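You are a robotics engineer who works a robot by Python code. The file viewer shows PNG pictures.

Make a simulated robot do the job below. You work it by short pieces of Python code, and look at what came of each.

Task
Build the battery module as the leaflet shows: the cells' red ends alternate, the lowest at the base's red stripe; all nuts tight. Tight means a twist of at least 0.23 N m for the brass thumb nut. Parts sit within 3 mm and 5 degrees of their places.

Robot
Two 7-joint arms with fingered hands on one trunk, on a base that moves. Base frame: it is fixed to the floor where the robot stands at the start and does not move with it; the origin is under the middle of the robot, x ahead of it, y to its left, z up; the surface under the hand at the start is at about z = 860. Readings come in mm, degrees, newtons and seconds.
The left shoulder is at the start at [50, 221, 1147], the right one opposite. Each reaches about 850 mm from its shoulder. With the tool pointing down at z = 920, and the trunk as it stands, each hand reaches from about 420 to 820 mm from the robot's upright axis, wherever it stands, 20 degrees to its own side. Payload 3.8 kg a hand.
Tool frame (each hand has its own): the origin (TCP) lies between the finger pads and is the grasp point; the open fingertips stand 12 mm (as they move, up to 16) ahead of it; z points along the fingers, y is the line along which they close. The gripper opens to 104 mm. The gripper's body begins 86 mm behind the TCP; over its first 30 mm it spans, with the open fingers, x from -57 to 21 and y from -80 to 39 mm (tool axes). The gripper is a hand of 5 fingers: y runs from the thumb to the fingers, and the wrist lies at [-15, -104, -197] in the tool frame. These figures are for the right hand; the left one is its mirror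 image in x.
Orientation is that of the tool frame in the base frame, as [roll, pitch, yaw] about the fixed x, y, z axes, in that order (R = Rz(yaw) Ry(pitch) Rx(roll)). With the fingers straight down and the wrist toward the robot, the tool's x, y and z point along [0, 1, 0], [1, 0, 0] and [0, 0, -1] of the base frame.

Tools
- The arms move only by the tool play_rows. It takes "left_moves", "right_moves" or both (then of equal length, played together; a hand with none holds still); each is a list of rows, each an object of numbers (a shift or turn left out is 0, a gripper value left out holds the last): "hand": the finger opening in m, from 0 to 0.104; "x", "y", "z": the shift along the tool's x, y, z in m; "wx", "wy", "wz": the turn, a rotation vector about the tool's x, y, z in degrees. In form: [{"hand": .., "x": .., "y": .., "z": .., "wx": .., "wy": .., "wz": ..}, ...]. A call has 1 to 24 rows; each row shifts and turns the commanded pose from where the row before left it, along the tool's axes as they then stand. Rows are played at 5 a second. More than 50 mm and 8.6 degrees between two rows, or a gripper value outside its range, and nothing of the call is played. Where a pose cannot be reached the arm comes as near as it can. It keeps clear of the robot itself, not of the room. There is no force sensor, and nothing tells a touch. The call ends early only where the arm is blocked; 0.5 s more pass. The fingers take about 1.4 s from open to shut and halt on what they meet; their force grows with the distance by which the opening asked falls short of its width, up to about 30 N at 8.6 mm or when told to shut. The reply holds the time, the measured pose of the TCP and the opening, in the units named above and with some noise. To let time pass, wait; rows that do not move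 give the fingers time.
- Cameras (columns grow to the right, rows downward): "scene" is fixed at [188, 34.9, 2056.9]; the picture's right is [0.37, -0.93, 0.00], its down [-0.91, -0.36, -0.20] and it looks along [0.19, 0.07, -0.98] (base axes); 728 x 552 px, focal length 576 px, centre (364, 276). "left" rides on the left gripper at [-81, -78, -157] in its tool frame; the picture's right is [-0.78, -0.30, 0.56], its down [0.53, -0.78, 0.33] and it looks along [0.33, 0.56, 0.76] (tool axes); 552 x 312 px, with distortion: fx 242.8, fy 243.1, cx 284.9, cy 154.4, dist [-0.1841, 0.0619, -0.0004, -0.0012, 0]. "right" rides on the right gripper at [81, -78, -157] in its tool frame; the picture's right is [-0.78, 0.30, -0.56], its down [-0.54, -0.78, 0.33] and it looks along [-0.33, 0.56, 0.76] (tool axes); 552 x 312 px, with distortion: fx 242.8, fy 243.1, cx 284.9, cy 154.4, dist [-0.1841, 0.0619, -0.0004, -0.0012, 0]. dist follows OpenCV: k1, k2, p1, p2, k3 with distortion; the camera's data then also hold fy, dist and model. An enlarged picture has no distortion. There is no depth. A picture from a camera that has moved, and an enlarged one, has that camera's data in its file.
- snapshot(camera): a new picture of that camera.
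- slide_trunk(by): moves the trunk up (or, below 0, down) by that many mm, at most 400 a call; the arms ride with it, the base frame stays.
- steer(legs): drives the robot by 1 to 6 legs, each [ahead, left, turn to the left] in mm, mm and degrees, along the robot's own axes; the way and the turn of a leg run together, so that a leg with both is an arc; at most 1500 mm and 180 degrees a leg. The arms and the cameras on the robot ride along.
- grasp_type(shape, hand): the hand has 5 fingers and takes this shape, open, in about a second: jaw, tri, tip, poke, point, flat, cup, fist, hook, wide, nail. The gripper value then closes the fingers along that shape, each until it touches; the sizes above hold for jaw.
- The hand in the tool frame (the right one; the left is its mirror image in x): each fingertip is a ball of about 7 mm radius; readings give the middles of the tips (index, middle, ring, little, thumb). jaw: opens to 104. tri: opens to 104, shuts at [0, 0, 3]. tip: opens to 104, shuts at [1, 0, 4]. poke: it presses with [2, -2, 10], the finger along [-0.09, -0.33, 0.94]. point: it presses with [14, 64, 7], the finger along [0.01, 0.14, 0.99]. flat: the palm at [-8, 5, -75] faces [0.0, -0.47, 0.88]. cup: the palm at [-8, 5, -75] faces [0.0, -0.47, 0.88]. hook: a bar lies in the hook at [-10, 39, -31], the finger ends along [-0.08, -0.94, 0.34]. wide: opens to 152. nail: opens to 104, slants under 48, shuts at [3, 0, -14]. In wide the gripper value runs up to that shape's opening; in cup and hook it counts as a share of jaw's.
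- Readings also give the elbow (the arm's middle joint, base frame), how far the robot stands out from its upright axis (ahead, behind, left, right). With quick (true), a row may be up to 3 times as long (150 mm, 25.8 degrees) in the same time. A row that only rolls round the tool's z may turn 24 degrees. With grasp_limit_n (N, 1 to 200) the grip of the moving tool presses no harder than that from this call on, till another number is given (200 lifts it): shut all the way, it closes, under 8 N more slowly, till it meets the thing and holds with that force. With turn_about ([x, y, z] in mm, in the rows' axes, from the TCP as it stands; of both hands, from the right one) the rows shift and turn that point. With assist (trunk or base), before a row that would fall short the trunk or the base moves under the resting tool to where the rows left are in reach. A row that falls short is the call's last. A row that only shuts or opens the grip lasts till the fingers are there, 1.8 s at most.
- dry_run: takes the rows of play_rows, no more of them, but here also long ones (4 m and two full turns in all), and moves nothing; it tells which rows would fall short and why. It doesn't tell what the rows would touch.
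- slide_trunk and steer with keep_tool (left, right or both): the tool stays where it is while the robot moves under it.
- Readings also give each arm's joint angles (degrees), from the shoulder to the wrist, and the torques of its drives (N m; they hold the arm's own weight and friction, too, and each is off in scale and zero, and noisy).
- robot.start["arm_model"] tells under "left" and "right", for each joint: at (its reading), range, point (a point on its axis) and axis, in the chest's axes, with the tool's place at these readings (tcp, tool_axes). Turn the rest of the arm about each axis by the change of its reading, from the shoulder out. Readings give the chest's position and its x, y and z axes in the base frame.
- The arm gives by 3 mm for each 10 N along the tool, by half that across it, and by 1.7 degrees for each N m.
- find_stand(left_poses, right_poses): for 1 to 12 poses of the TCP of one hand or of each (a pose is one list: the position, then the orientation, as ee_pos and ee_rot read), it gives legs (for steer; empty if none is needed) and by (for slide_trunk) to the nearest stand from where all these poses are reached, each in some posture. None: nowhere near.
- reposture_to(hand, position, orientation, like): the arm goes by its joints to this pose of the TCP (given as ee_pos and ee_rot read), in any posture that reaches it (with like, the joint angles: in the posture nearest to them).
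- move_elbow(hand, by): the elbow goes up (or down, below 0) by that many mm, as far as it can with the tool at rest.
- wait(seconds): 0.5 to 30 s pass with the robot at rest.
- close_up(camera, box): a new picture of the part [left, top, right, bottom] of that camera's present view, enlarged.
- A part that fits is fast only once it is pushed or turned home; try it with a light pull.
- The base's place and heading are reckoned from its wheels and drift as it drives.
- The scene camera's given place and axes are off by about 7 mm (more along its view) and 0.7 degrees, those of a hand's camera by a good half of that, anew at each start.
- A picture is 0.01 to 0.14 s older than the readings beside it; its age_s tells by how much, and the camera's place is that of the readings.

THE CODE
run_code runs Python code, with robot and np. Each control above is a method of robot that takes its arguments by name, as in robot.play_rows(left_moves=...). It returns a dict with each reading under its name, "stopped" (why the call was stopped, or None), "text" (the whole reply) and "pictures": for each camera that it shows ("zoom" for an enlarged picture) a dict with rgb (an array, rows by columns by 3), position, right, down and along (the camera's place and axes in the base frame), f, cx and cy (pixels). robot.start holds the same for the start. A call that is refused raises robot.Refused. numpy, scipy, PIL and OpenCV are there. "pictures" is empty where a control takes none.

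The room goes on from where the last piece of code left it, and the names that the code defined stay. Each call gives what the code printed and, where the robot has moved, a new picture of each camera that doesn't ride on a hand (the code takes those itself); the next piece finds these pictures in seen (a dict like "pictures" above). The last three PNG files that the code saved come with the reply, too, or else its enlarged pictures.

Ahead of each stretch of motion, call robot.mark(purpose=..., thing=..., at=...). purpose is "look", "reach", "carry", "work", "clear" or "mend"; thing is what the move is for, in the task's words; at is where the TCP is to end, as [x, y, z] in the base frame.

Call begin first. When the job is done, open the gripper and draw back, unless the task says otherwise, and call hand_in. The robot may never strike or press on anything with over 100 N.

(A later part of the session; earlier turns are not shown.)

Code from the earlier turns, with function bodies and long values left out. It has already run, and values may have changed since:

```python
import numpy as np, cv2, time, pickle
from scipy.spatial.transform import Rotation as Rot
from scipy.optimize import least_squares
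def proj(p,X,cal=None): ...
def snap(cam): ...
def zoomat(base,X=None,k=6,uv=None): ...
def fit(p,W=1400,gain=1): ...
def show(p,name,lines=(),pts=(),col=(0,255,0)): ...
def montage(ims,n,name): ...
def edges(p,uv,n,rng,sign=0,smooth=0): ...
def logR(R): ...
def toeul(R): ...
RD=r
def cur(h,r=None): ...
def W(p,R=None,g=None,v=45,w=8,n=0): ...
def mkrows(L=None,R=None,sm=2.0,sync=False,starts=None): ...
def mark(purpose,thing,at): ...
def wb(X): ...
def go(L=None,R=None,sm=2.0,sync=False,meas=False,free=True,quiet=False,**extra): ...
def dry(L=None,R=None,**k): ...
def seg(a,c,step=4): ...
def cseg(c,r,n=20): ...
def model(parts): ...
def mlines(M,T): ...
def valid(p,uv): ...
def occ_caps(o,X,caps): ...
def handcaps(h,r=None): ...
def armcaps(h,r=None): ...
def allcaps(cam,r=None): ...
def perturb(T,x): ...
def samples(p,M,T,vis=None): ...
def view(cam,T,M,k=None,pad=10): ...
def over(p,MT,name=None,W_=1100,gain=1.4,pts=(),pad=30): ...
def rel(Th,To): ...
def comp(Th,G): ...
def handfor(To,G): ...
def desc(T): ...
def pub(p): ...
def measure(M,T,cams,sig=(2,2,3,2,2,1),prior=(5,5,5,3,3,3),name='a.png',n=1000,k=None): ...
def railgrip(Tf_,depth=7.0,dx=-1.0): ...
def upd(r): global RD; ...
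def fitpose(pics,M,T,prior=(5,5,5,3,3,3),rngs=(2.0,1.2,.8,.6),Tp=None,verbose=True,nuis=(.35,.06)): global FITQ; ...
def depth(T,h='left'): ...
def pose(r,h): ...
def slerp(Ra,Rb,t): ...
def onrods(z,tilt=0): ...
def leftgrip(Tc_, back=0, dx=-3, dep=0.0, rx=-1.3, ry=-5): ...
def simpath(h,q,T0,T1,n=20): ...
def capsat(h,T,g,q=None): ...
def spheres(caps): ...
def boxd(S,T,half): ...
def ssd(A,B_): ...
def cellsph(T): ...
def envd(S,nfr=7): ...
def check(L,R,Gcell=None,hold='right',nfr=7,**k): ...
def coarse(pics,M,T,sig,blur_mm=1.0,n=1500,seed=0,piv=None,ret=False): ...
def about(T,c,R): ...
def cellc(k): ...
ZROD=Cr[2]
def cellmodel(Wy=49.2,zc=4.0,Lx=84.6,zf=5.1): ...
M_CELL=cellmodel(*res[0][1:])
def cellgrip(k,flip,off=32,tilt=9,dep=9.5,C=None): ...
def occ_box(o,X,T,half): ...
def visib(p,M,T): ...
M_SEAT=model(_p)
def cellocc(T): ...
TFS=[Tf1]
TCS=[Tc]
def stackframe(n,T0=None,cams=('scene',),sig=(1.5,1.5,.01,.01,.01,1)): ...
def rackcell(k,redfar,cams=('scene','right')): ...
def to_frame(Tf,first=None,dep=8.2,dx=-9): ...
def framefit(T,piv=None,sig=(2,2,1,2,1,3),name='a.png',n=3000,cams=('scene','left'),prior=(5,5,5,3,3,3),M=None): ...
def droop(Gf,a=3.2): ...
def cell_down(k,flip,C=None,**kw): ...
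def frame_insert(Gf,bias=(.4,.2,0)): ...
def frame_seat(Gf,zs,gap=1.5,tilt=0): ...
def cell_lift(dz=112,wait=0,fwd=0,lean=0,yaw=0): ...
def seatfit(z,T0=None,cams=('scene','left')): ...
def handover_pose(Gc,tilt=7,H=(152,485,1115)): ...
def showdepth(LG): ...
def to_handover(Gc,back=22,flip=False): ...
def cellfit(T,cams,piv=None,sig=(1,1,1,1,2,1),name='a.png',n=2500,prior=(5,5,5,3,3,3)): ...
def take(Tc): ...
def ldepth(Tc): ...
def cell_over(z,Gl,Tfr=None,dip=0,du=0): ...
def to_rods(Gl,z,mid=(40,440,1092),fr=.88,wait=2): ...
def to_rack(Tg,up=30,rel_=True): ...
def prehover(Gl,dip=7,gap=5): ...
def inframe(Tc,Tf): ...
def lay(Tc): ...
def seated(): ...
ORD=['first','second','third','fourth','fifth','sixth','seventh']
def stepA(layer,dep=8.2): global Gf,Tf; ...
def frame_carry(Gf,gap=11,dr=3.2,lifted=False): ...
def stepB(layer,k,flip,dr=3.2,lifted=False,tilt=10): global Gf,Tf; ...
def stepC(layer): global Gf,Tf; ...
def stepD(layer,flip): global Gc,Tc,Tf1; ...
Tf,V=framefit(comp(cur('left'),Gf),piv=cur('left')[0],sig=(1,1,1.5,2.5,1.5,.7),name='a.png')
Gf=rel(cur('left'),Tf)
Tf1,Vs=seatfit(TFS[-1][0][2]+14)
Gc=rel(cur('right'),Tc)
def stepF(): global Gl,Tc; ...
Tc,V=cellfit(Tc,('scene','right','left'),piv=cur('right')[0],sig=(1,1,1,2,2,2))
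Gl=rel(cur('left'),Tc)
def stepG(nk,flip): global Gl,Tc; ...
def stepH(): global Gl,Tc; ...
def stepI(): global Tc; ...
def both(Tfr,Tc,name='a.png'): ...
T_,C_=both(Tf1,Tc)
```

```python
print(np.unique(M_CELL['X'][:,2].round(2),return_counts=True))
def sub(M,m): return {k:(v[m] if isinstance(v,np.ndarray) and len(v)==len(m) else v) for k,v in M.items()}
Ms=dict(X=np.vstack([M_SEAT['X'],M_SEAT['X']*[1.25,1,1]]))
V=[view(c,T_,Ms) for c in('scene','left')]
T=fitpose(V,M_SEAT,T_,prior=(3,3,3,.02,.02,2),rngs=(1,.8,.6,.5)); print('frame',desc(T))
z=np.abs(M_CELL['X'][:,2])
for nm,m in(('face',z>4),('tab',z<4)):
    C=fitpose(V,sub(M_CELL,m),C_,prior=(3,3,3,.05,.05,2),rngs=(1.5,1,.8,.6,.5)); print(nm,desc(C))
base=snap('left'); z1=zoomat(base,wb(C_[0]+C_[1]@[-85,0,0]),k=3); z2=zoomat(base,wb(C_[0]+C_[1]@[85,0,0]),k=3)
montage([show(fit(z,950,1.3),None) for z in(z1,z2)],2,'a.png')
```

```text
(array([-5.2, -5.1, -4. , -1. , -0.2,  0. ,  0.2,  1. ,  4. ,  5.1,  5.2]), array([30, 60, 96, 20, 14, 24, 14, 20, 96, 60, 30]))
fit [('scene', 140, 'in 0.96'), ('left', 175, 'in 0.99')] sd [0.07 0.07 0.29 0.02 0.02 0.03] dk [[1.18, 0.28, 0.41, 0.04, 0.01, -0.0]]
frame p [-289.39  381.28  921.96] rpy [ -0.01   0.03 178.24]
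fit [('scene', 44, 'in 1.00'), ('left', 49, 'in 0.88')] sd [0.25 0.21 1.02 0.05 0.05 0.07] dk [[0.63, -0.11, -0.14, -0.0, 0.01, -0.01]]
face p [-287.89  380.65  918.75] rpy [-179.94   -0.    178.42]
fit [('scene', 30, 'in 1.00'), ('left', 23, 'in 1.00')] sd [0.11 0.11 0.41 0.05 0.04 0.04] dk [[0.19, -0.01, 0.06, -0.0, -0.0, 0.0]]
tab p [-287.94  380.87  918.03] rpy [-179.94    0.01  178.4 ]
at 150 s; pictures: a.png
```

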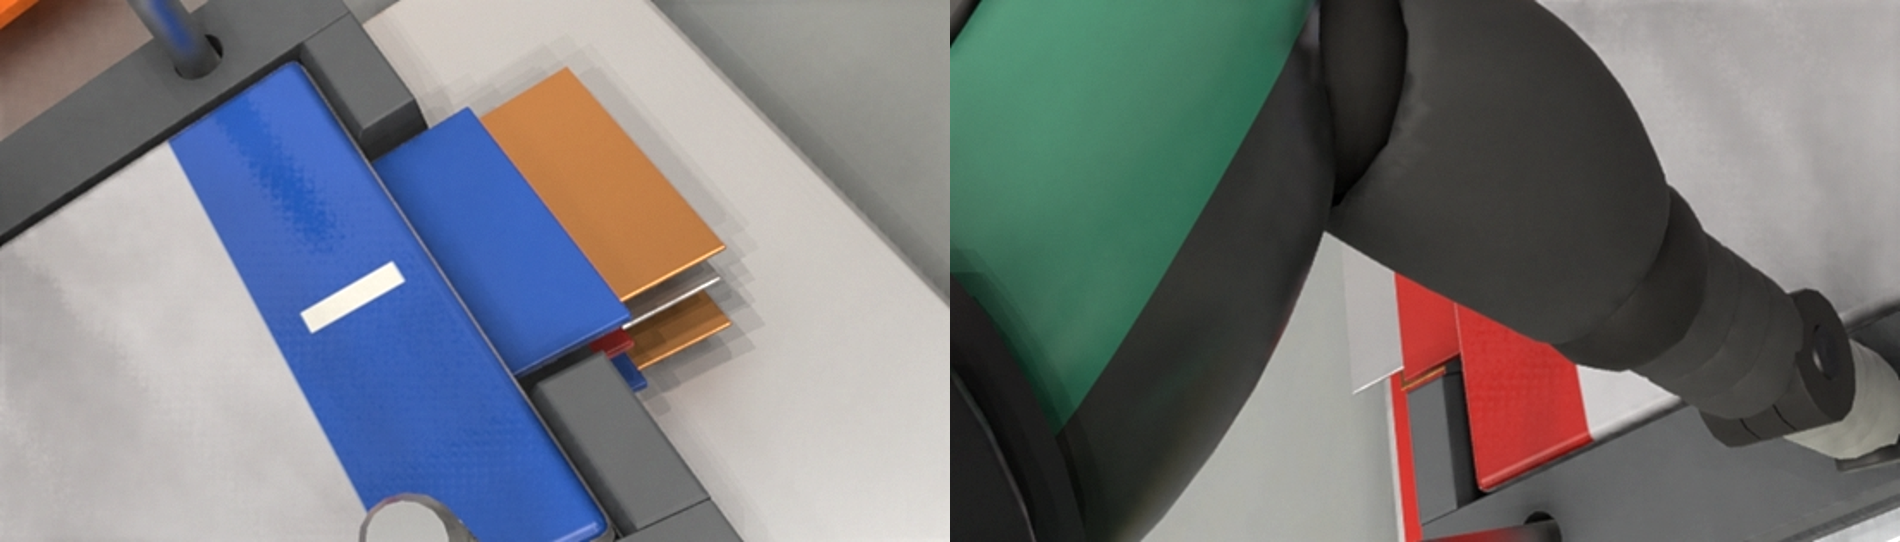

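```python
def jointfit(pics,MT,priors,rngs=(1.0,.8,.6,.5),nuis=(1.0,.1),verbose=True):
    MT=[list(x) for x in MT]; T0=[x[1] for x in MT]; nz=[i for i,p in enumerate(pics) if p['cam']!='scene']; dk=np.zeros((len(pics),6)); c0=MT[0][1][0]; ns=np.repeat(nuis,3); no=len(MT)
    def nu(T,d): R=Rot.from_rotvec(np.radians(d[3:])).as_matrix(); return c0+R@(T[0]-c0)+d[:3],R@T[1]
    for rg in rngs:
        D=[]
        for j,p in enumerate(pics):
            for m,(M,T) in enumerate(MT):
                uv,nn,mm,ok=samples(p,M,nu(T,dk[j]),visib(p,M,T))
                if ok.sum()<4: continue
                E,w=edges(p,uv[ok],nn[ok],max(2,rg/np.median(mm[ok]))); w=np.clip(w/3,0,1)**2
                D.append((j,m,p,np.where(ok)[0],E,nn[ok],mm[ok],w))
        npri=6*no+6*len(nz)
        def f(x,parts=False):
            Ts=[perturb(MT[m][1],x[6*m:6*m+6]) for m in range(no)]; r=[]
            for j,m,p,i,E,nn,mm,w in D:
                Tj=nu(Ts[m],x[6*no+6*nz.index(j):][:6]) if j in nz else Ts[m]
                r.append(np.sum((proj(p,wb(Tj[0]+MT[m][0]['X'][i]@Tj[1].T))-E)*nn,1)*mm*(1 if parts else w))
            if parts: return r
            return np.concatenate([np.concatenate(r)/.2]+[np.r_[Ts[m][0]-T0[m][0],np.degrees(logR(Ts[m][1]@T0[m][1].T))]/np.array(priors[m]) for m in range(no)]+[x[6*no:]/np.tile(ns,len(nz))])
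        def loss(z):
            c=np.vstack([np.log1p(z),1/(1+z),-1/(1+z)**2]); c[0,-npri:]=z[-npri:]; c[1,-npri:]=1; c[2,-npri:]=0; return c
        s=least_squares(f,np.r_[np.zeros(6*no),dk[nz].ravel()],loss=loss,f_scale=max(.7,rg)); parts=f(s.x,True)
        for m in range(no): MT[m][1]=perturb(MT[m][1],s.x[6*m:6*m+6])
        dk[nz]=s.x[6*no:].reshape(-1,6)
    global FITQ,JD; FITQ=[np.mean(np.abs(r)<.3) for r in parts]; JD=(D,parts,dk)
    if verbose: print('joint',[(D[k][2]['cam'],D[k][1],len(r),'%.2f'%FITQ[k]) for k,r in enumerate(parts)],'cost',round(s.cost,1),'dk',dk[nz].round(2).tolist())
    return [x[1] for x in MT]
for z0 in(914.9,917.0):
    C0=(C_[0]+[(z0-C_[0][2])*.4,0,z0-C_[0][2]],C_[1])
    T,C=jointfit(V,[(M_SEAT,T_),(M_CELL,C0)],[(3,3,.3,.02,.02,2),(3,3,3,1,1,2)]); print(desc(T),desc(C),inframe(C,T))
    T,C=jointfit(V,[(M_SEAT,T_),(M_CELL,C0)],[(3,3,.3,.02,.02,2),(3,3,.02,.1,.1,2)]); print(desc(T),desc(C),inframe(C,T))
```

```text
joint [('scene', 0, 140, '0.96'), ('scene', 1, 122, '1.00'), ('left', 0, 175, '0.99'), ('left', 1, 122, '0.97')] cost 40.3 dk [[1.13, 0.3, 0.54, 0.01, -0.02, -0.0]]
p [-289.37  381.27  921.88] rpy [ -0.     0.02 178.24] p [-288.62  381.28  915.98] rpy [179.9   -0.08 178.4 ] [[-85.6, -50.3, -11.0], [-85.9, 49.7, -11.1], [84.4, -49.8, -10.7], [84.1, 50.2, -10.8]]
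joint [('scene', 0, 139, '0.96'), ('scene', 1, 122, '0.99'), ('left', 0, 175, '0.99'), ('left', 1, 123, '0.93')] cost 46.5 dk [[1.3, 0.17, 1.24, -0.0, -0.04, -0.0]]
p [-289.54  381.39  921.2 ] rpy [ -0.     0.02 178.24] p [-288.82  381.47  914.9 ] rpy [179.97   0.05 178.4 ] [[-85.6, -50.3, -11.2], [-85.9, 49.7, -11.3], [84.4, -49.9, -11.3], [84.1, 50.1, -11.4]]
joint [('scene', 0, 140, '0.96'), ('scene', 1, 122, '1.00'), ('left', 0, 175, '0.99'), ('left', 1, 122, '0.78')] cost 49.4 dk [[1.17, 0.28, 0.58, 0.03, -0.0, -0.01]]
p [-289.4   381.28  921.83] rpy [ -0.     0.02 178.25] p [-288.57  381.22  916.19] rpy [179.99  -0.09 178.4 ] [[-85.7, -50.2, -10.8], [-86.0, 49.8, -10.8], [84.3, -49.7, -10.5], [84.0, 50.3, -10.5]]
joint [('scene', 0, 140, '0.95'), ('scene', 1, 122, '1.00'), ('left', 0, 175, '0.99'), ('left', 1, 122, '0.78')] cost 52.5 dk [[1.0, 0.39, -0.04, 0.06, 0.03, -0.0]]
p [-289.24  381.17  922.42] rpy [ -0.     0.03 178.24] p [-288.38  381.05  917.  ] rpy [-179.92   -0.06  178.4 ] [[-85.7, -50.1, -10.6], [-86.0, 49.9, -10.5], [84.3, -49.7, -10.4], [84.0, 50.3, -10.2]]
at 150 s; pictures: none, as the robot has not moved
```

```python
Tf1=T_; TCS.append(C_)
Tk,_=rackcell(2,True)
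print(ORD)
stepA(4)
```

```text
fit [('scene', 126, 'in 0.87'), ('right', 122, 'in 0.89')] sd [0.15 0.06 0.41 0.07 0.07 0.07] dk [[0.66, -0.11, -0.07, 0.04, -0.03, 0.02]]
p [389.91 401.79 916.57] rpy [89.98 -0.09 89.38] off [-0.67 -0.01 -0.95] top [-0.68 -0.08 -0.95]
['first', 'second', 'third', 'fourth', 'fifth', 'sixth', 'seventh']
fit [('scene', 45, 'in 1.00')] sd [0.05 0.07 0.19 0.02 0.02 0.03] dk []
fit [('scene', 281, 'in 0.89')] sd [0.02 0.05 0.17 0.02 0.02 0.02] dk []
p [ 28.11 393.86 917.81] rpy [-0.02  0.   76.9 ]
left rows 21 [ 43.  27. -43.  86.  78. -90. -63.] marg 23.0 minj6 62.0 step 9.0 e 0.0
right rows 21 [ 67.  43. -61.  67. 107. -89. -68.] marg 26.0 minj6 89.0 step 0.0 e 0.0
{'l_rods': (13, 0), 'l_stack': (-15, 20), 'l_table': (37, 20), 'r_rack': (8, 20)}
left rows 21 t 154.6 at [ 86.6 369.9 913.4] err [-0.09 -1.32  0.45] [-0.08  0.07  0.01] m-c [-0.1 -1.1  0.4] g 39.7 q [42, 27, -43, 86, 77, -90, -62]
[[-15.9, -89.0, -9.5], [1.4, -89.1, -10.4], [17.0, -90.2, -7.9], [32.6, -92.8, 2.7], [-10.0, -34.6, -5.1]]
left t 156.1 g 18.1 tips [[-5.7, 16.0, 4.0], [10.5, 16.9, 3.9], [28.1, 16.3, -0.3], [42.3, 13.3, -12.1], [0.2, -17.0, 3.2]] at [ 86.8 370.  913.8]
fit [('scene', 101, 'in 0.99'), ('left', 77, 'in 0.94')] sd [0.04 0.07 0.48 0.15 0.3  0.03] dk [[0.78, -0.52, 0.1, 0.02, -0.01, -0.05]]
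p [ 27.7  394.05 916.43] rpy [ 0.51  0.54 77.28]
G [ 10.11 -63.03   0.57] [176.96   3.44  -0.36] [[-16.5, -78.7, -6.6], [-0.3, -79.6, -7.6], [17.5, -79.3, -4.4], [32.4, -77.0, 6.7], [-10.3, -45.8, -4.4]]
at 156 s; pictures: scene, a.png
```

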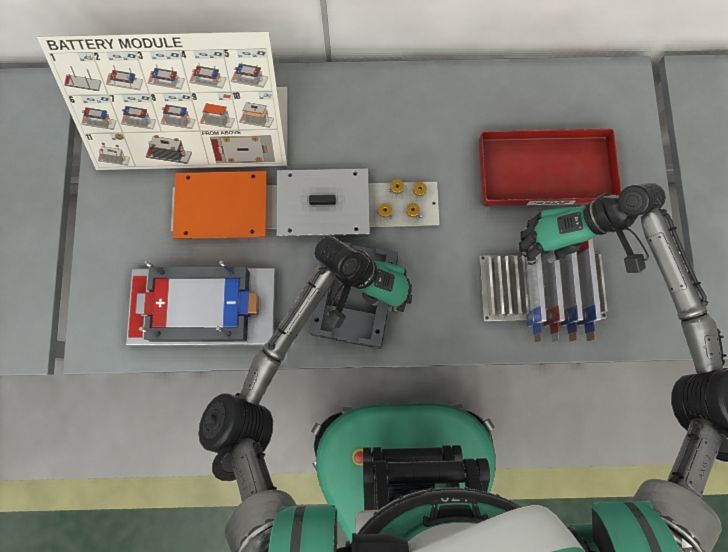

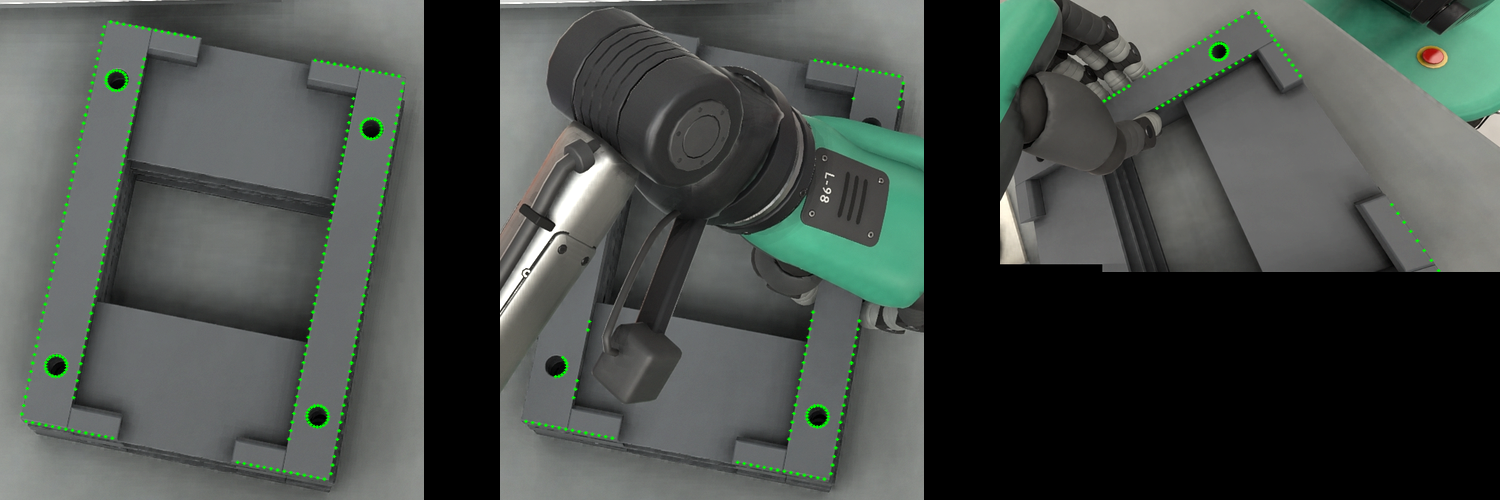

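```python
stepB(4,2,False)
```

```text
left rows 21 [ 29.  61. -10.  90.  64. -78.   4.] marg 20.0 minj6 78.0 step 7.0 e 0.0
right rows 21 [ 64.  43. -61.  65. 106. -86. -70.] marg 27.0 minj6 86.0 step 1.0 e 0.0
{'l_rods': (34, 15), 'l_stack': (-4, 0), 'l_table': (38, 0), 'r_rack': (-23, 20)}
left rows 21 t 160.9 at [-277.3  442.7 1034.5] err [ 0.26 -0.89  1.23] [0.1  0.1  0.07] m-c [ 0.2 -0.7  1. ] g 15.2 q [29, 61, -9, 90, 64, -78, 4]
right rows 21 t 160.9 at [389.6 434.3 960.8] err [0.4  0.11 0.74] [ 0.   -0.09 -0.08] m-c [0.3 0.1 0.6] g 18.7 q [64, 42, -61, 65, 106, -87, -70]
fit [('scene', 169, 'in 0.96'), ('left', 85, 'in 1.00')] sd [0.09 0.07 0.41 0.14 0.17 0.03] dk [[0.62, -0.95, -0.08, -0.01, -0.0, -0.0]]
p [-287.58  381.15 1037.49] rpy [   0.2     0.5  -179.07]
G [  8.33 -61.83   3.13] [173.92   2.56  -2.89] [[-16.5, -76.2, -7.7], [-1.2, -75.0, -8.3], [16.6, -77.1, -5.4], [29.8, -76.3, 5.8], [-10.8, -44.7, -4.0]]
R [[25.8, 40.8, -16.9], [42.4, 38.8, -16.5], [60.1, 39.2, -17.5], [76.9, 48.4, -18.9], [32.6, 41.2, 16.5]]
off [2.1 0.2 2.1]
lowest hole over rod 12.3
at 161 s; pictures: scene, a.png
```

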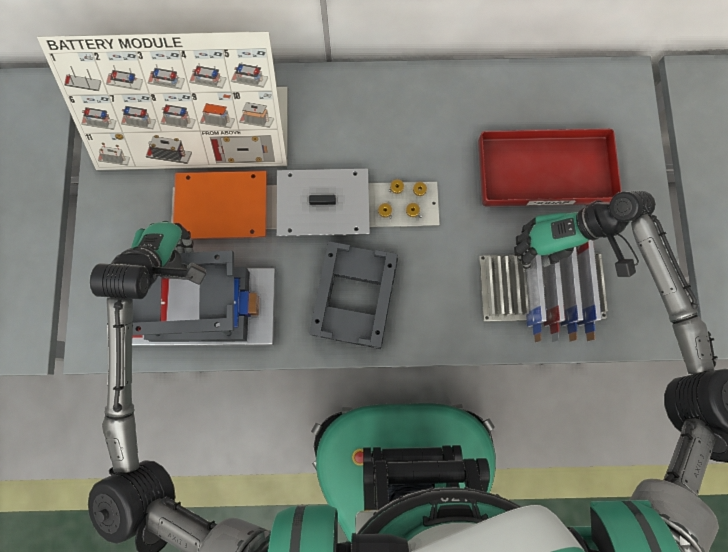

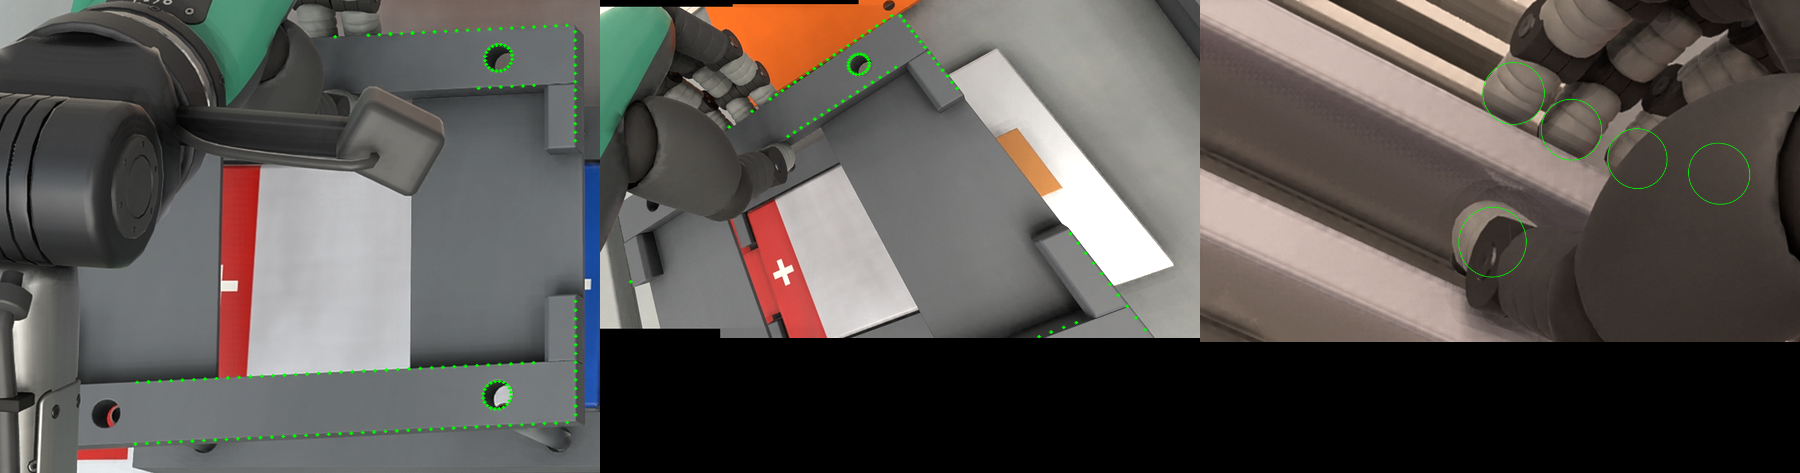

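```python
def frame_insert(Gf,bias=(0,0,0)):
    bias=np.array(bias); a=handfor(onrods(ZROD+18.5),Gf); c=handfor(onrods(ZROD+3),Gf)
    return [W(a[0]+bias,a[1],v=4,w=1),W(c[0]+bias,c[1],v=5)]
def holeoff(T,zl=-14):
    H=np.array([[x,y,zl] for x in(70,-70) for y in(62,-62)]); A=T[0]+H@T[1].T; T0=onrods(0); R0=T0[1] if (T0[1][:,0]@T[1][:,0])>0 else T0[1]@np.diag([-1,-1,1])
    return (A-(T0[0]+H*[1,1,0]@R0.T)-[0,0,ZROD]).round(2)
stepC(4); print(holeoff(Tf))
```

```text
left rows 8 t 162.7 at [-276.8  442.8 1009.4] err [-0.11  0.81 -1.13] [-0.3  -0.11 -0.03] m-c [ 0.   0.1 -0.1] g 14.7 q [26, 60, -9, 90, 64, -75, 1]
right rows 8 t 162.7 at [388.3 433.4 960.3] err [-0.97 -0.81  0.14] [0.05 0.09 0.6 ] m-c [-1.  -0.8  0.1] g 3.9 q [64, 42, -61, 65, 106, -87, -71]
[[2.8, 8.2, 3.7], [-10.6, 7.6, 4.0], [-27.9, 6.7, 0.3], [-43.7, 6.7, -11.7], [0.2, -11.8, 2.2]] 3.9
fit [('scene', 169, 'in 0.95'), ('left', 84, 'in 1.00')] sd [0.09 0.06 0.35 0.15 0.12 0.03] dk [[1.27, 0.4, -0.14, -0.01, 0.02, -0.06]]
p [-291.11  380.8  1011.34] rpy [ -0.65   0.09 178.38]
G [  9.6  -62.75   4.41] [172.98   2.59  -2.86] [[-17.7, -77.1, -7.8], [-2.1, -74.9, -8.7], [15.4, -78.0, -5.5], [28.6, -77.4, 5.7], [-12.0, -45.6, -3.6]]
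holes [-13.9 -12.5 -13.7 -12.3]
[[ -1.47   0.11 -13.88]
 [ -1.33   0.1  -12.47]
 [ -1.47  -0.05 -13.67]
 [ -1.33  -0.07 -12.26]]
at 163 s; pictures: scene, b.png
```

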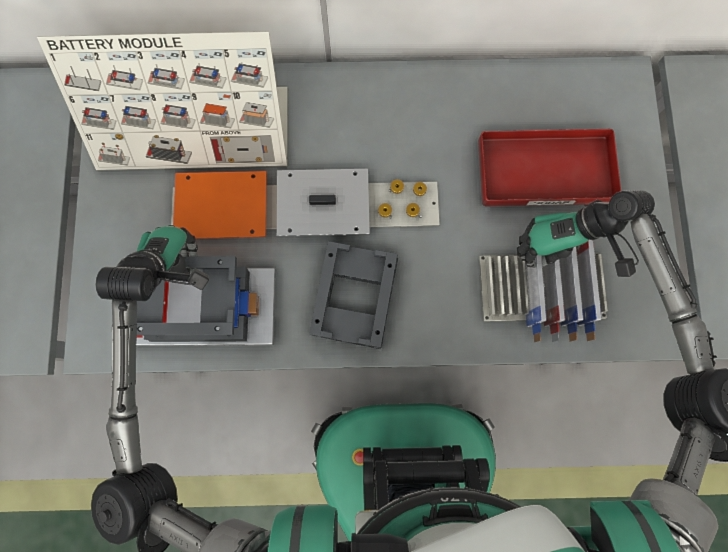

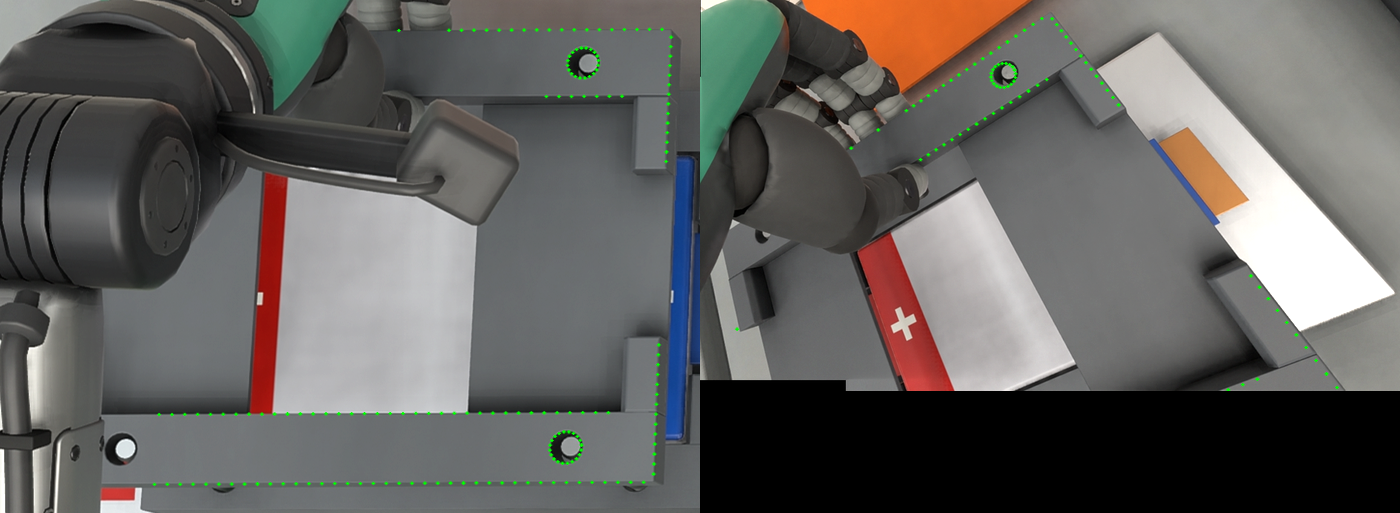

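```python
def stepC2(dz=-8):
    global Tf,Gf
    z0=Tf[0][2]; e=holeoff(Tf)[:,:2].mean(0); ex=np.r_[-np.sign(e)*np.clip(np.abs(e)-1.0,0,.3),0]
    a=handfor(onrods(z0+.3),Gf); c=handfor(onrods(ZROD+dz),Gf)
    go([W(a[0]+ex,a[1],n=1),W(None,n=1),W(c[0]+ex,c[1],v=4)],meas='left',free=False,sm=1.0)
    Tf,V=framefit(comp(cur('left'),Gf),piv=cur('left')[0],sig=(1,1,2.5,2,1.5,1),name='b.png'); Gf=rel(cur('left'),Tf); print('G',Gf[0],toeul(Gf[1]),depth(Tf))
    H=holeoff(Tf); print(H); assert H[:,2].max()<-18 and min(FITQ)>.75
stepC2()
```

```text
left rows 6 t 164.3 at [-275.9  443.4 1001.1] err [-0.67  0.52  1.35] [0.35 0.06 0.08] m-c [-0.6  0.6  1.2] g 14.7 q [26, 60, -10, 89, 63, -75, 1]
fit [('scene', 167, 'in 0.92'), ('left', 83, 'in 0.92')] sd [0.09 0.07 0.46 0.16 0.25 0.04] dk [[0.63, -0.29, -0.09, -0.01, 0.01, -0.07]]
p [-289.31  381.88 1004.29] rpy [  0.3   -3.24 178.28]
G [  8.94 -62.35   3.48] [173.61   5.77  -2.98] [[-19.2, -76.3, -7.7], [-1.7, -74.6, -8.7], [14.9, -76.3, -5.3], [29.8, -76.8, 4.0], [-11.4, -45.2, -3.3]]
[[ -0.47   1.1  -15.82]
 [ -0.14   1.09 -16.47]
 [ -0.71   0.69 -23.72]
 [ -0.38   0.68 -24.38]]
Traceback (most recent call last):
  File "code113", line 8, in <module>
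    stepC2()
    ~~~~~~^^
  File "code113", line 7, in stepC2
    H=holeoff(Tf); print(H); assert H[:,2].max()<-18 and min(FITQ)>.75
                                    ^^^^^^^^^^^^^^^^^^^^^^^^^^^^^^^^^^
AssertionError
at 164 s; pictures: scene, b.png
```

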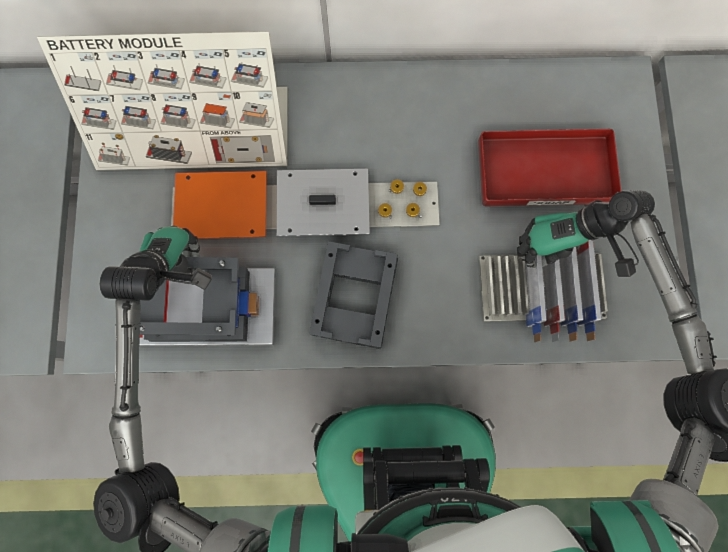

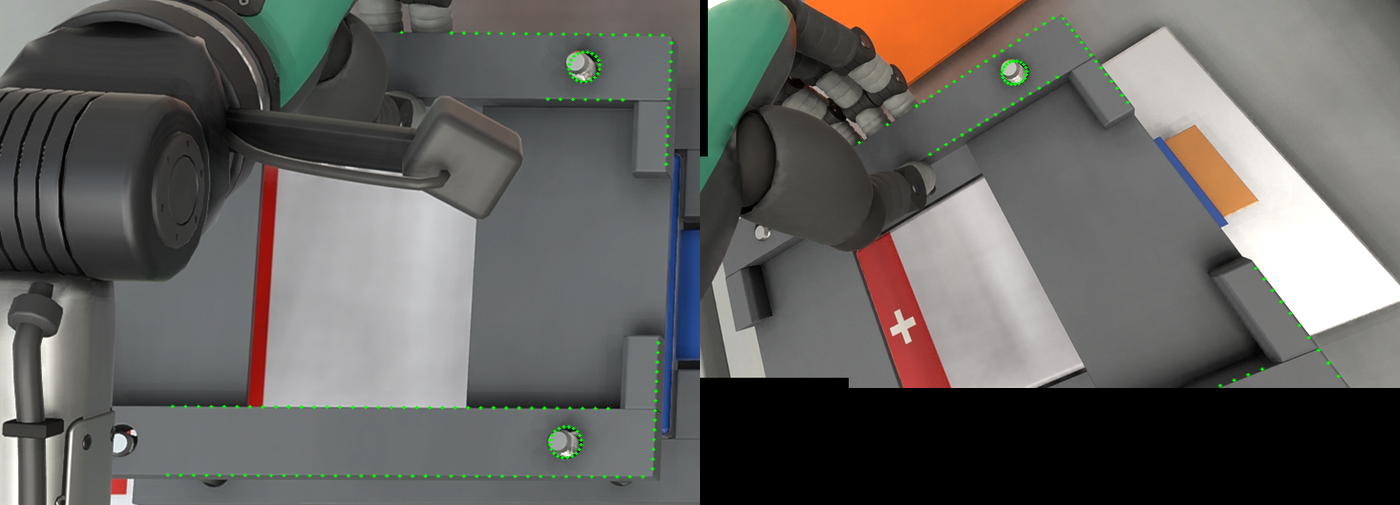

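```python
p0,R0_=cur('left'); c=handfor(onrods(ZROD-14),Gf); print(c[0]-p0)
go([W(p0+[.5,-1.2,0],n=1),W(None,n=1),W(c[0],c[1],v=4,w=1.5)],meas='left',free=False,sm=1.0)
Tf,V=framefit(comp(cur('left'),Gf),piv=cur('left')[0],sig=(1,1,2.5,2,3,1),name='b.png'); Gf=rel(cur('left'),Tf); print('G',Gf[0],toeul(Gf[1]),depth(Tf)); print(holeoff(Tf))
```

```text
[-0.39 -0.89 -6.89]
left rows 6 t 166.0 at [-276.2  442.9  992.1] err [ 0.09  0.34 -2.05] [-0.03 -0.17  0.04] m-c [-0.5  0.9 -0.8] g 14.7 q [25, 59, -8, 87, 66, -73, 0]
fit [('scene', 190, 'in 0.92'), ('left', 86, 'in 0.93')] sd [0.09 0.06 0.31 0.14 0.11 0.03] dk [[0.42, 0.25, -0.01, -0.0, 0.01, 0.02]]
p [-290.17  380.82  992.69] rpy [ -1.33   3.04 177.76]
G [  9.71 -62.68   5.11] [172.35   3.    -1.94] [[-18.5, -76.8, -8.8], [-1.0, -74.9, -8.9], [15.6, -78.5, -6.2], [29.8, -77.0, 5.4], [-11.3, -45.8, -3.3]]
[[ -0.28   1.05 -36.85]
 [  1.05   0.97 -33.97]
 [ -0.53  -0.62 -29.41]
 [  0.8   -0.7  -26.53]]
at 166 s; pictures: scene, b.png
```

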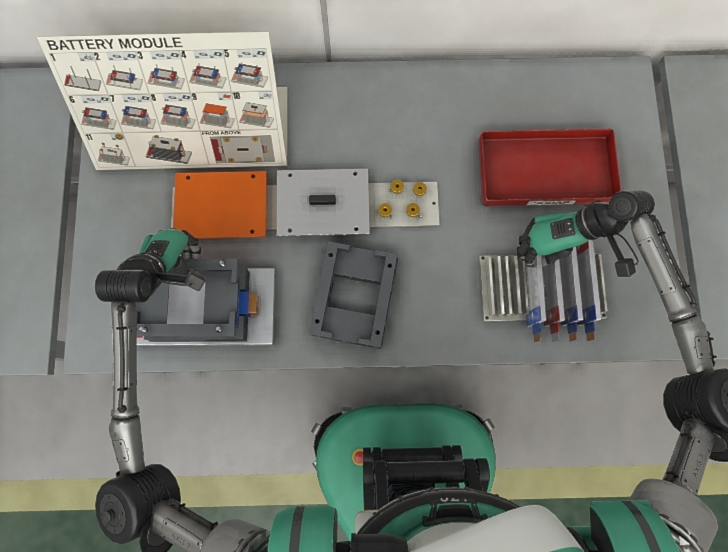

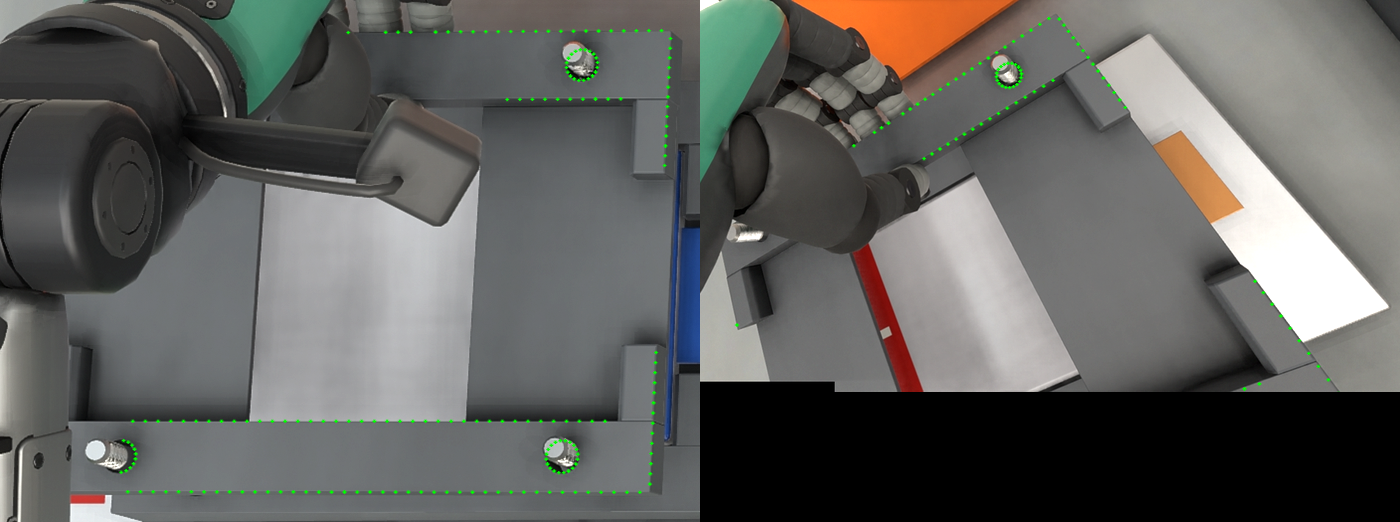

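```python
def frame_seat(Gf,zs,gap=1.5,tilt=0):
    Th=handfor(onrods(zs+gap,tilt),Gf); p=Th[0]; up=p.copy(); up[2]=1036; up[0]+=2; z0=cur('left')[0][2]; zm=max(z0-14,p[2]+8)
    return [W(np.r_[p[:2],zm],Th[1],v=9,w=2)]+([W(p+[0,0,9],v=17)] if zm>p[2]+10 else [])+[W(p,v=6),W(None,n=1.5),W(None,g=12,n=.01),W(None,g=38,n=1.5),W(None,n=1.5),W(p+[1,0,14],v=12),W(up,v=34)]
stepD(4,False)
```

```text
left rows 16 [ 32.  60. -10.  89.  64. -80.   3.] marg 35.0 minj6 68.0 step 4.0 e 0.0
right rows 16 [ 74.  44. -58.  69. 109. -96. -61.] marg 19.0 minj6 87.0 step 2.0 e 0.0
{'l_rods': (16, 9), 'l_table': (57, 9), 'r_rack': (-23, 2)}
left rows 16 t 169.7 at [-275.1  443.4 1035.6] err [-0.69  0.31 -0.4 ] [-0.02  0.21  0.07] m-c [-1.2  1.  -1. ] g 37.3 q [31, 60, -10, 89, 64, -80, 3]
right rows 16 t 169.7 at [ 390.6  433.4 1080.6] err [ 1.36 -0.83  0.47] [ 0.21 -0.11 -0.02] m-c [ 1.2 -0.7  0.4] g 2.7 q [74, 44, -58, 70, 109, -96, -60]
[[10.4, 6.7, 3.5], [-11.5, 7.1, 3.1], [-27.9, 6.2, -1.5], [-41.6, 5.3, -12.2], [-2.2, -13.0, 3.1]] 2.7
fit [('scene', 197, 'in 0.98'), ('left', 182, 'in 0.97')] sd [0.06 0.04 0.24 0.02 0.02 0.02] dk [[0.4, 0.75, 0.5, 0.01, 0.0, 0.11]]
seat p [-290.49  380.24  936.26] rpy [ -0.01   0.02 178.3 ]
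fit [('scene', 115, 'in 0.77'), ('right', 115, 'in 0.80')] sd [0.18 0.08 0.46 0.09 0.1  0.09] dk [[1.15, -1.1, 0.1, -0.01, -0.08, 0.04]]
fit [('scene', 115, 'in 0.77'), ('right', 115, 'in 0.80')] sd [0.18 0.08 0.46 0.09 0.1  0.09] dk [[1.15, -1.1, 0.1, -0.01, -0.08, 0.04]]
fit [('scene', 115, 'in 0.76'), ('right', 115, 'in 0.80')] sd [0.18 0.08 0.46 0.09 0.1  0.09] dk [[1.14, -1.1, 0.11, -0.0, -0.08, 0.04]]
p [ 390.66  409.15 1030.38] rpy [92.07 -8.67 87.54]
R [[20.4, 45.7, -9.1], [41.2, 39.1, -9.9], [58.3, 38.3, -9.5], [74.7, 44.1, -9.4], [33.1, 42.7, 10.4]]
at 170 s; pictures: scene, a.png
```

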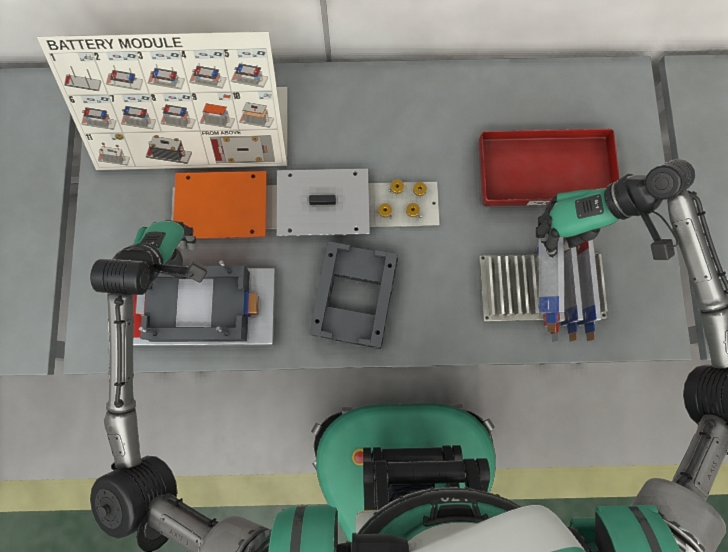

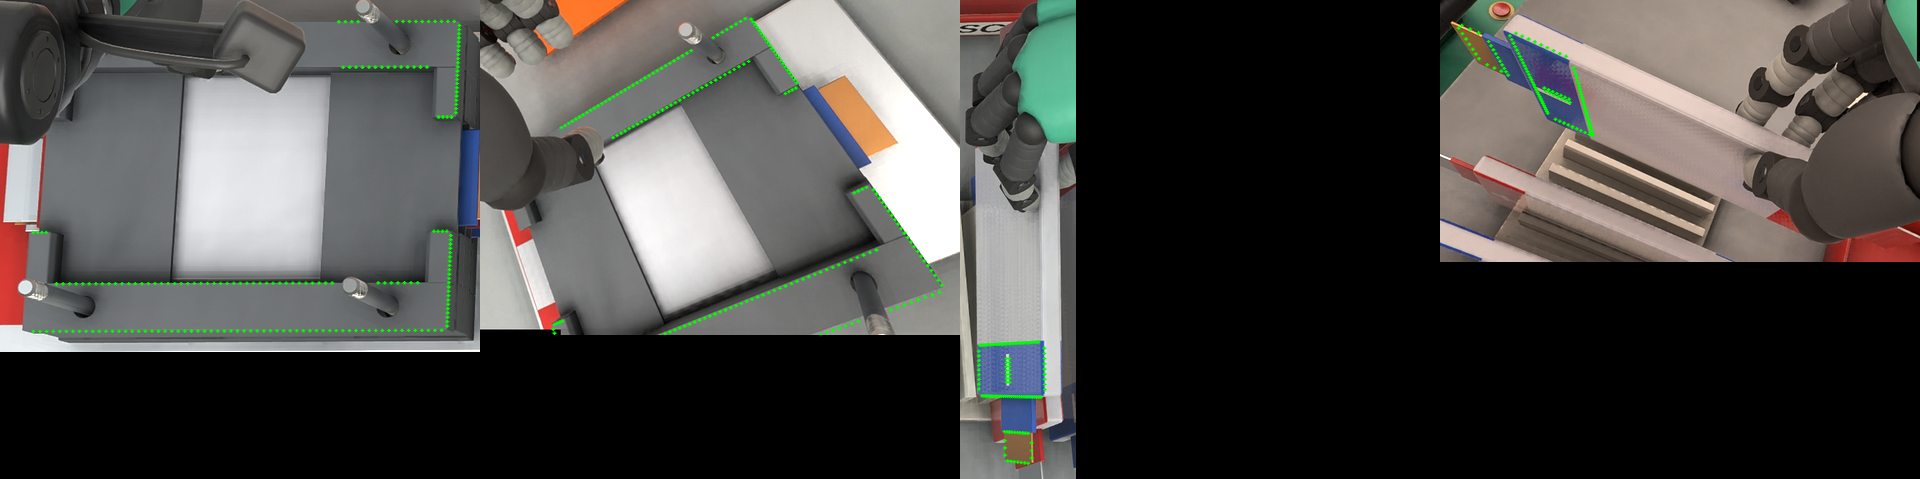

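```python
LG=dict(dx=1,dep=8.0,rx=-3.3,ry=-5)
def stepE():
    global Tc
    wl,wr=to_handover(Gc,26); check(wl,wr,Gc,'right',nfr=7-len(TFS),sync=True)
    mark('carry',ORD[len(TFS)-1]+' cell',wr[-1]['p']); go(wl,wr,sync=True)
    Tc,V=cellfit(comp(cur('right'),Gc),('scene','right','left'),piv=cur('right')[0],sig=(1.5,1.5,1.5,2,3,3)); print('R',depth(Tc,'right')); print('L',depth(Tc),ldepth(Tc))
stepE()
```

```text
left rows 21 [  24.   19.  -57.   96. -106.  -63.  120.] marg 13.0 minj6 52.0 step 15.0 e 0.0
right rows 21 [ 90.  28. -71.  91.  63. -81.  63.] marg 20.0 minj6 70.0 step 10.0 e 0.0
{'hands': (7, 20), 'l_rods': (29, 1), 'cell_other': (9, 20), 'c_rack': (2, 0)}
left rows 21 t 174.4 at [ 153.4  461.8 1113.9] err [ 0.44 -0.21 -1.2 ] [ 0.04  0.09 -0.12] m-c [ 0.3 -0.1 -0.9] g 113.1 q [26, 20, -58, 96, -105, -64, 120]
right rows 21 t 174.4 at [ 178.7  488.9 1165.2] err [1.02 1.2  0.72] [ 0.16 -0.02  0.36] m-c [0.9 1.1 0.6] g 2.4 q [90, 28, -71, 91, 63, -81, 62]
fit [('scene', 106, 'in 0.99'), ('right', 83, 'in 0.99'), ('left', 121, 'in 0.81')] sd [0.05 0.15 0.31 0.08 0.06 0.08] dk [[-1.07, 0.21, 0.43, -0.05, 0.02, 0.01], [0.54, -0.08, -0.25, 0.02, 0.03, 0.01]]
p [ 159.57  484.92 1111.09] rpy [ 83.9  -15.37  -4.81]
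R [[24.6, 48.1, -9.8], [40.3, 39.8, -9.7], [57.5, 36.7, -9.6], [75.8, 41.4, -11.5], [33.2, 44.3, 10.2]]
L [[12.9, 62.0, 33.0], [-4.7, 66.2, 34.3], [-20.3, 68.3, 38.2], [-36.2, 65.3, 58.1], [-13.4, -62.9, 14.8]] [-28.  -29.3 -33.2 -53.1  -9.8]
at 174 s; pictures: scene, a.png
```

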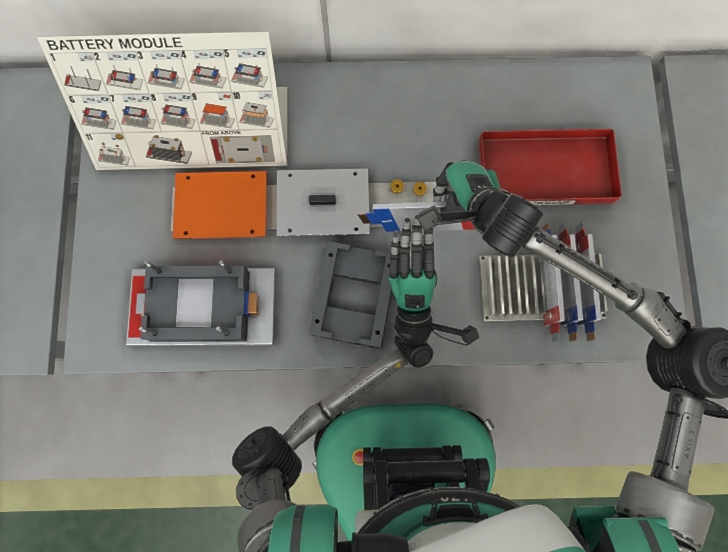

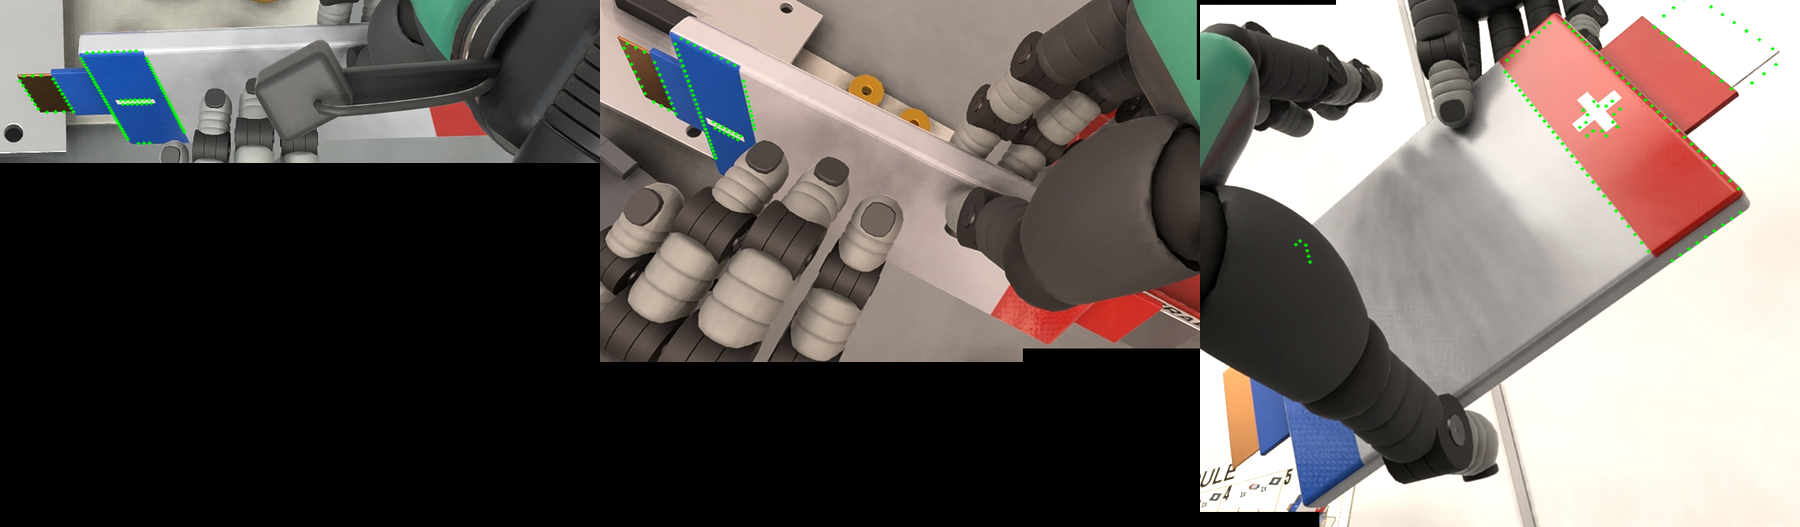

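```python
wl=take(Tc); check(wl,None,rel(cur('right'),Tc),'right',nfr=3)
kw,trs=mkrows(wl,None,starts={'left':cur('left')})
for p,R,g in trs['left'][1]:
    T_=p+np.array(RD['left_fingertips'])@R.T; print(round(g),((T_-Tc[0])@Tc[1]).round(0)[[0,1,2,4]].tolist())
```

```text
left rows 12 [ 27.  18. -56.  95. -97. -59. 126.] marg 41.0 minj6 59.0 step 2.0 e 0.0
right rows 12 [ 90.  28. -71.  91.  63. -81.  63.] marg 34.0 minj6 81.0 step 0.0 e 0.0
{'hands': (3, 7), 'cell_other': (1, 7)}
116 [[13.0, 62.0, 32.0], [-5.0, 66.0, 33.0], [-21.0, 68.0, 37.0], [-12.0, -63.0, 14.0]]
116 [[12.0, 62.0, 29.0], [-6.0, 66.0, 29.0], [-22.0, 68.0, 33.0], [-10.0, -64.0, 14.0]]
116 [[10.0, 63.0, 24.0], [-7.0, 66.0, 25.0], [-23.0, 67.0, 28.0], [-7.0, -65.0, 13.0]]
116 [[9.0, 63.0, 20.0], [-9.0, 65.0, 20.0], [-25.0, 66.0, 22.0], [-3.0, -65.0, 12.0]]
116 [[8.0, 63.0, 15.0], [-10.0, 65.0, 14.0], [-26.0, 65.0, 17.0], [-0.0, -65.0, 9.0]]
114 [[8.0, 63.0, 9.0], [-10.0, 65.0, 8.0], [-26.0, 65.0, 10.0], [1.0, -66.0, 5.0]]
112 [[8.0, 63.0, 3.0], [-10.0, 65.0, 2.0], [-26.0, 65.0, 4.0], [1.0, -66.0, -1.0]]
111 [[8.0, 63.0, -0.0], [-10.0, 65.0, -1.0], [-26.0, 65.0, 2.0], [1.0, -66.0, -4.0]]
0 [[8.0, 63.0, -0.0], [-10.0, 65.0, -1.0], [-26.0, 65.0, 1.0], [1.0, -66.0, -4.0]]
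0 [[8.0, 63.0, -0.0], [-10.0, 65.0, -1.0], [-26.0, 65.0, 1.0], [1.0, -66.0, -4.0]]
0 [[8.0, 63.0, -0.0], [-10.0, 65.0, -1.0], [-26.0, 65.0, 1.0], [1.0, -66.0, -4.0]]
0 [[8.0, 63.0, -0.0], [-10.0, 65.0, -1.0], [-26.0, 65.0, 1.0], [1.0, -66.0, -4.0]]
at 174 s; pictures: none, as the robot has not moved
```

```python
stepF()
```

```text
left rows 12 t 177.7 at [ 160.   487.9 1112. ] err [-0.87  0.11  0.91] [ 0.05 -0.04 -0.01] m-c [-0.5  0.   0. ] g 94.9 q [27, 18, -56, 95, -97, -59, 126]
fit [('scene', 60, 'in 0.97'), ('right', 37, 'in 1.00'), ('left', 117, 'in 0.96')] sd [0.09 0.18 0.33 0.09 0.07 0.11] dk [[-0.19, 0.82, 0.31, 0.02, 0.0, -0.04], [0.22, 0.51, 0.21, -0.05, 0.03, 0.01]]
p [ 163.12  486.39 1111.94] rpy [ 85.06 -19.1   -7.62]
R [[24.5, 45.7, -10.5], [38.6, 38.2, -10.2], [54.9, 34.0, -13.0], [74.5, 36.7, -15.1], [32.4, 42.8, 8.5]]
L [[6.6, 57.0, -2.3], [-11.1, 54.9, -2.9], [-26.7, 56.0, 1.6], [-44.2, 52.3, 14.8], [-6.1, -56.1, -6.5]] [ 7.3  7.9  3.4 -9.8 11.5]
[-3.21 -0.94 -0.93] [177.2   -2.18 176.42]
at 178 s; pictures: scene, a.png
```

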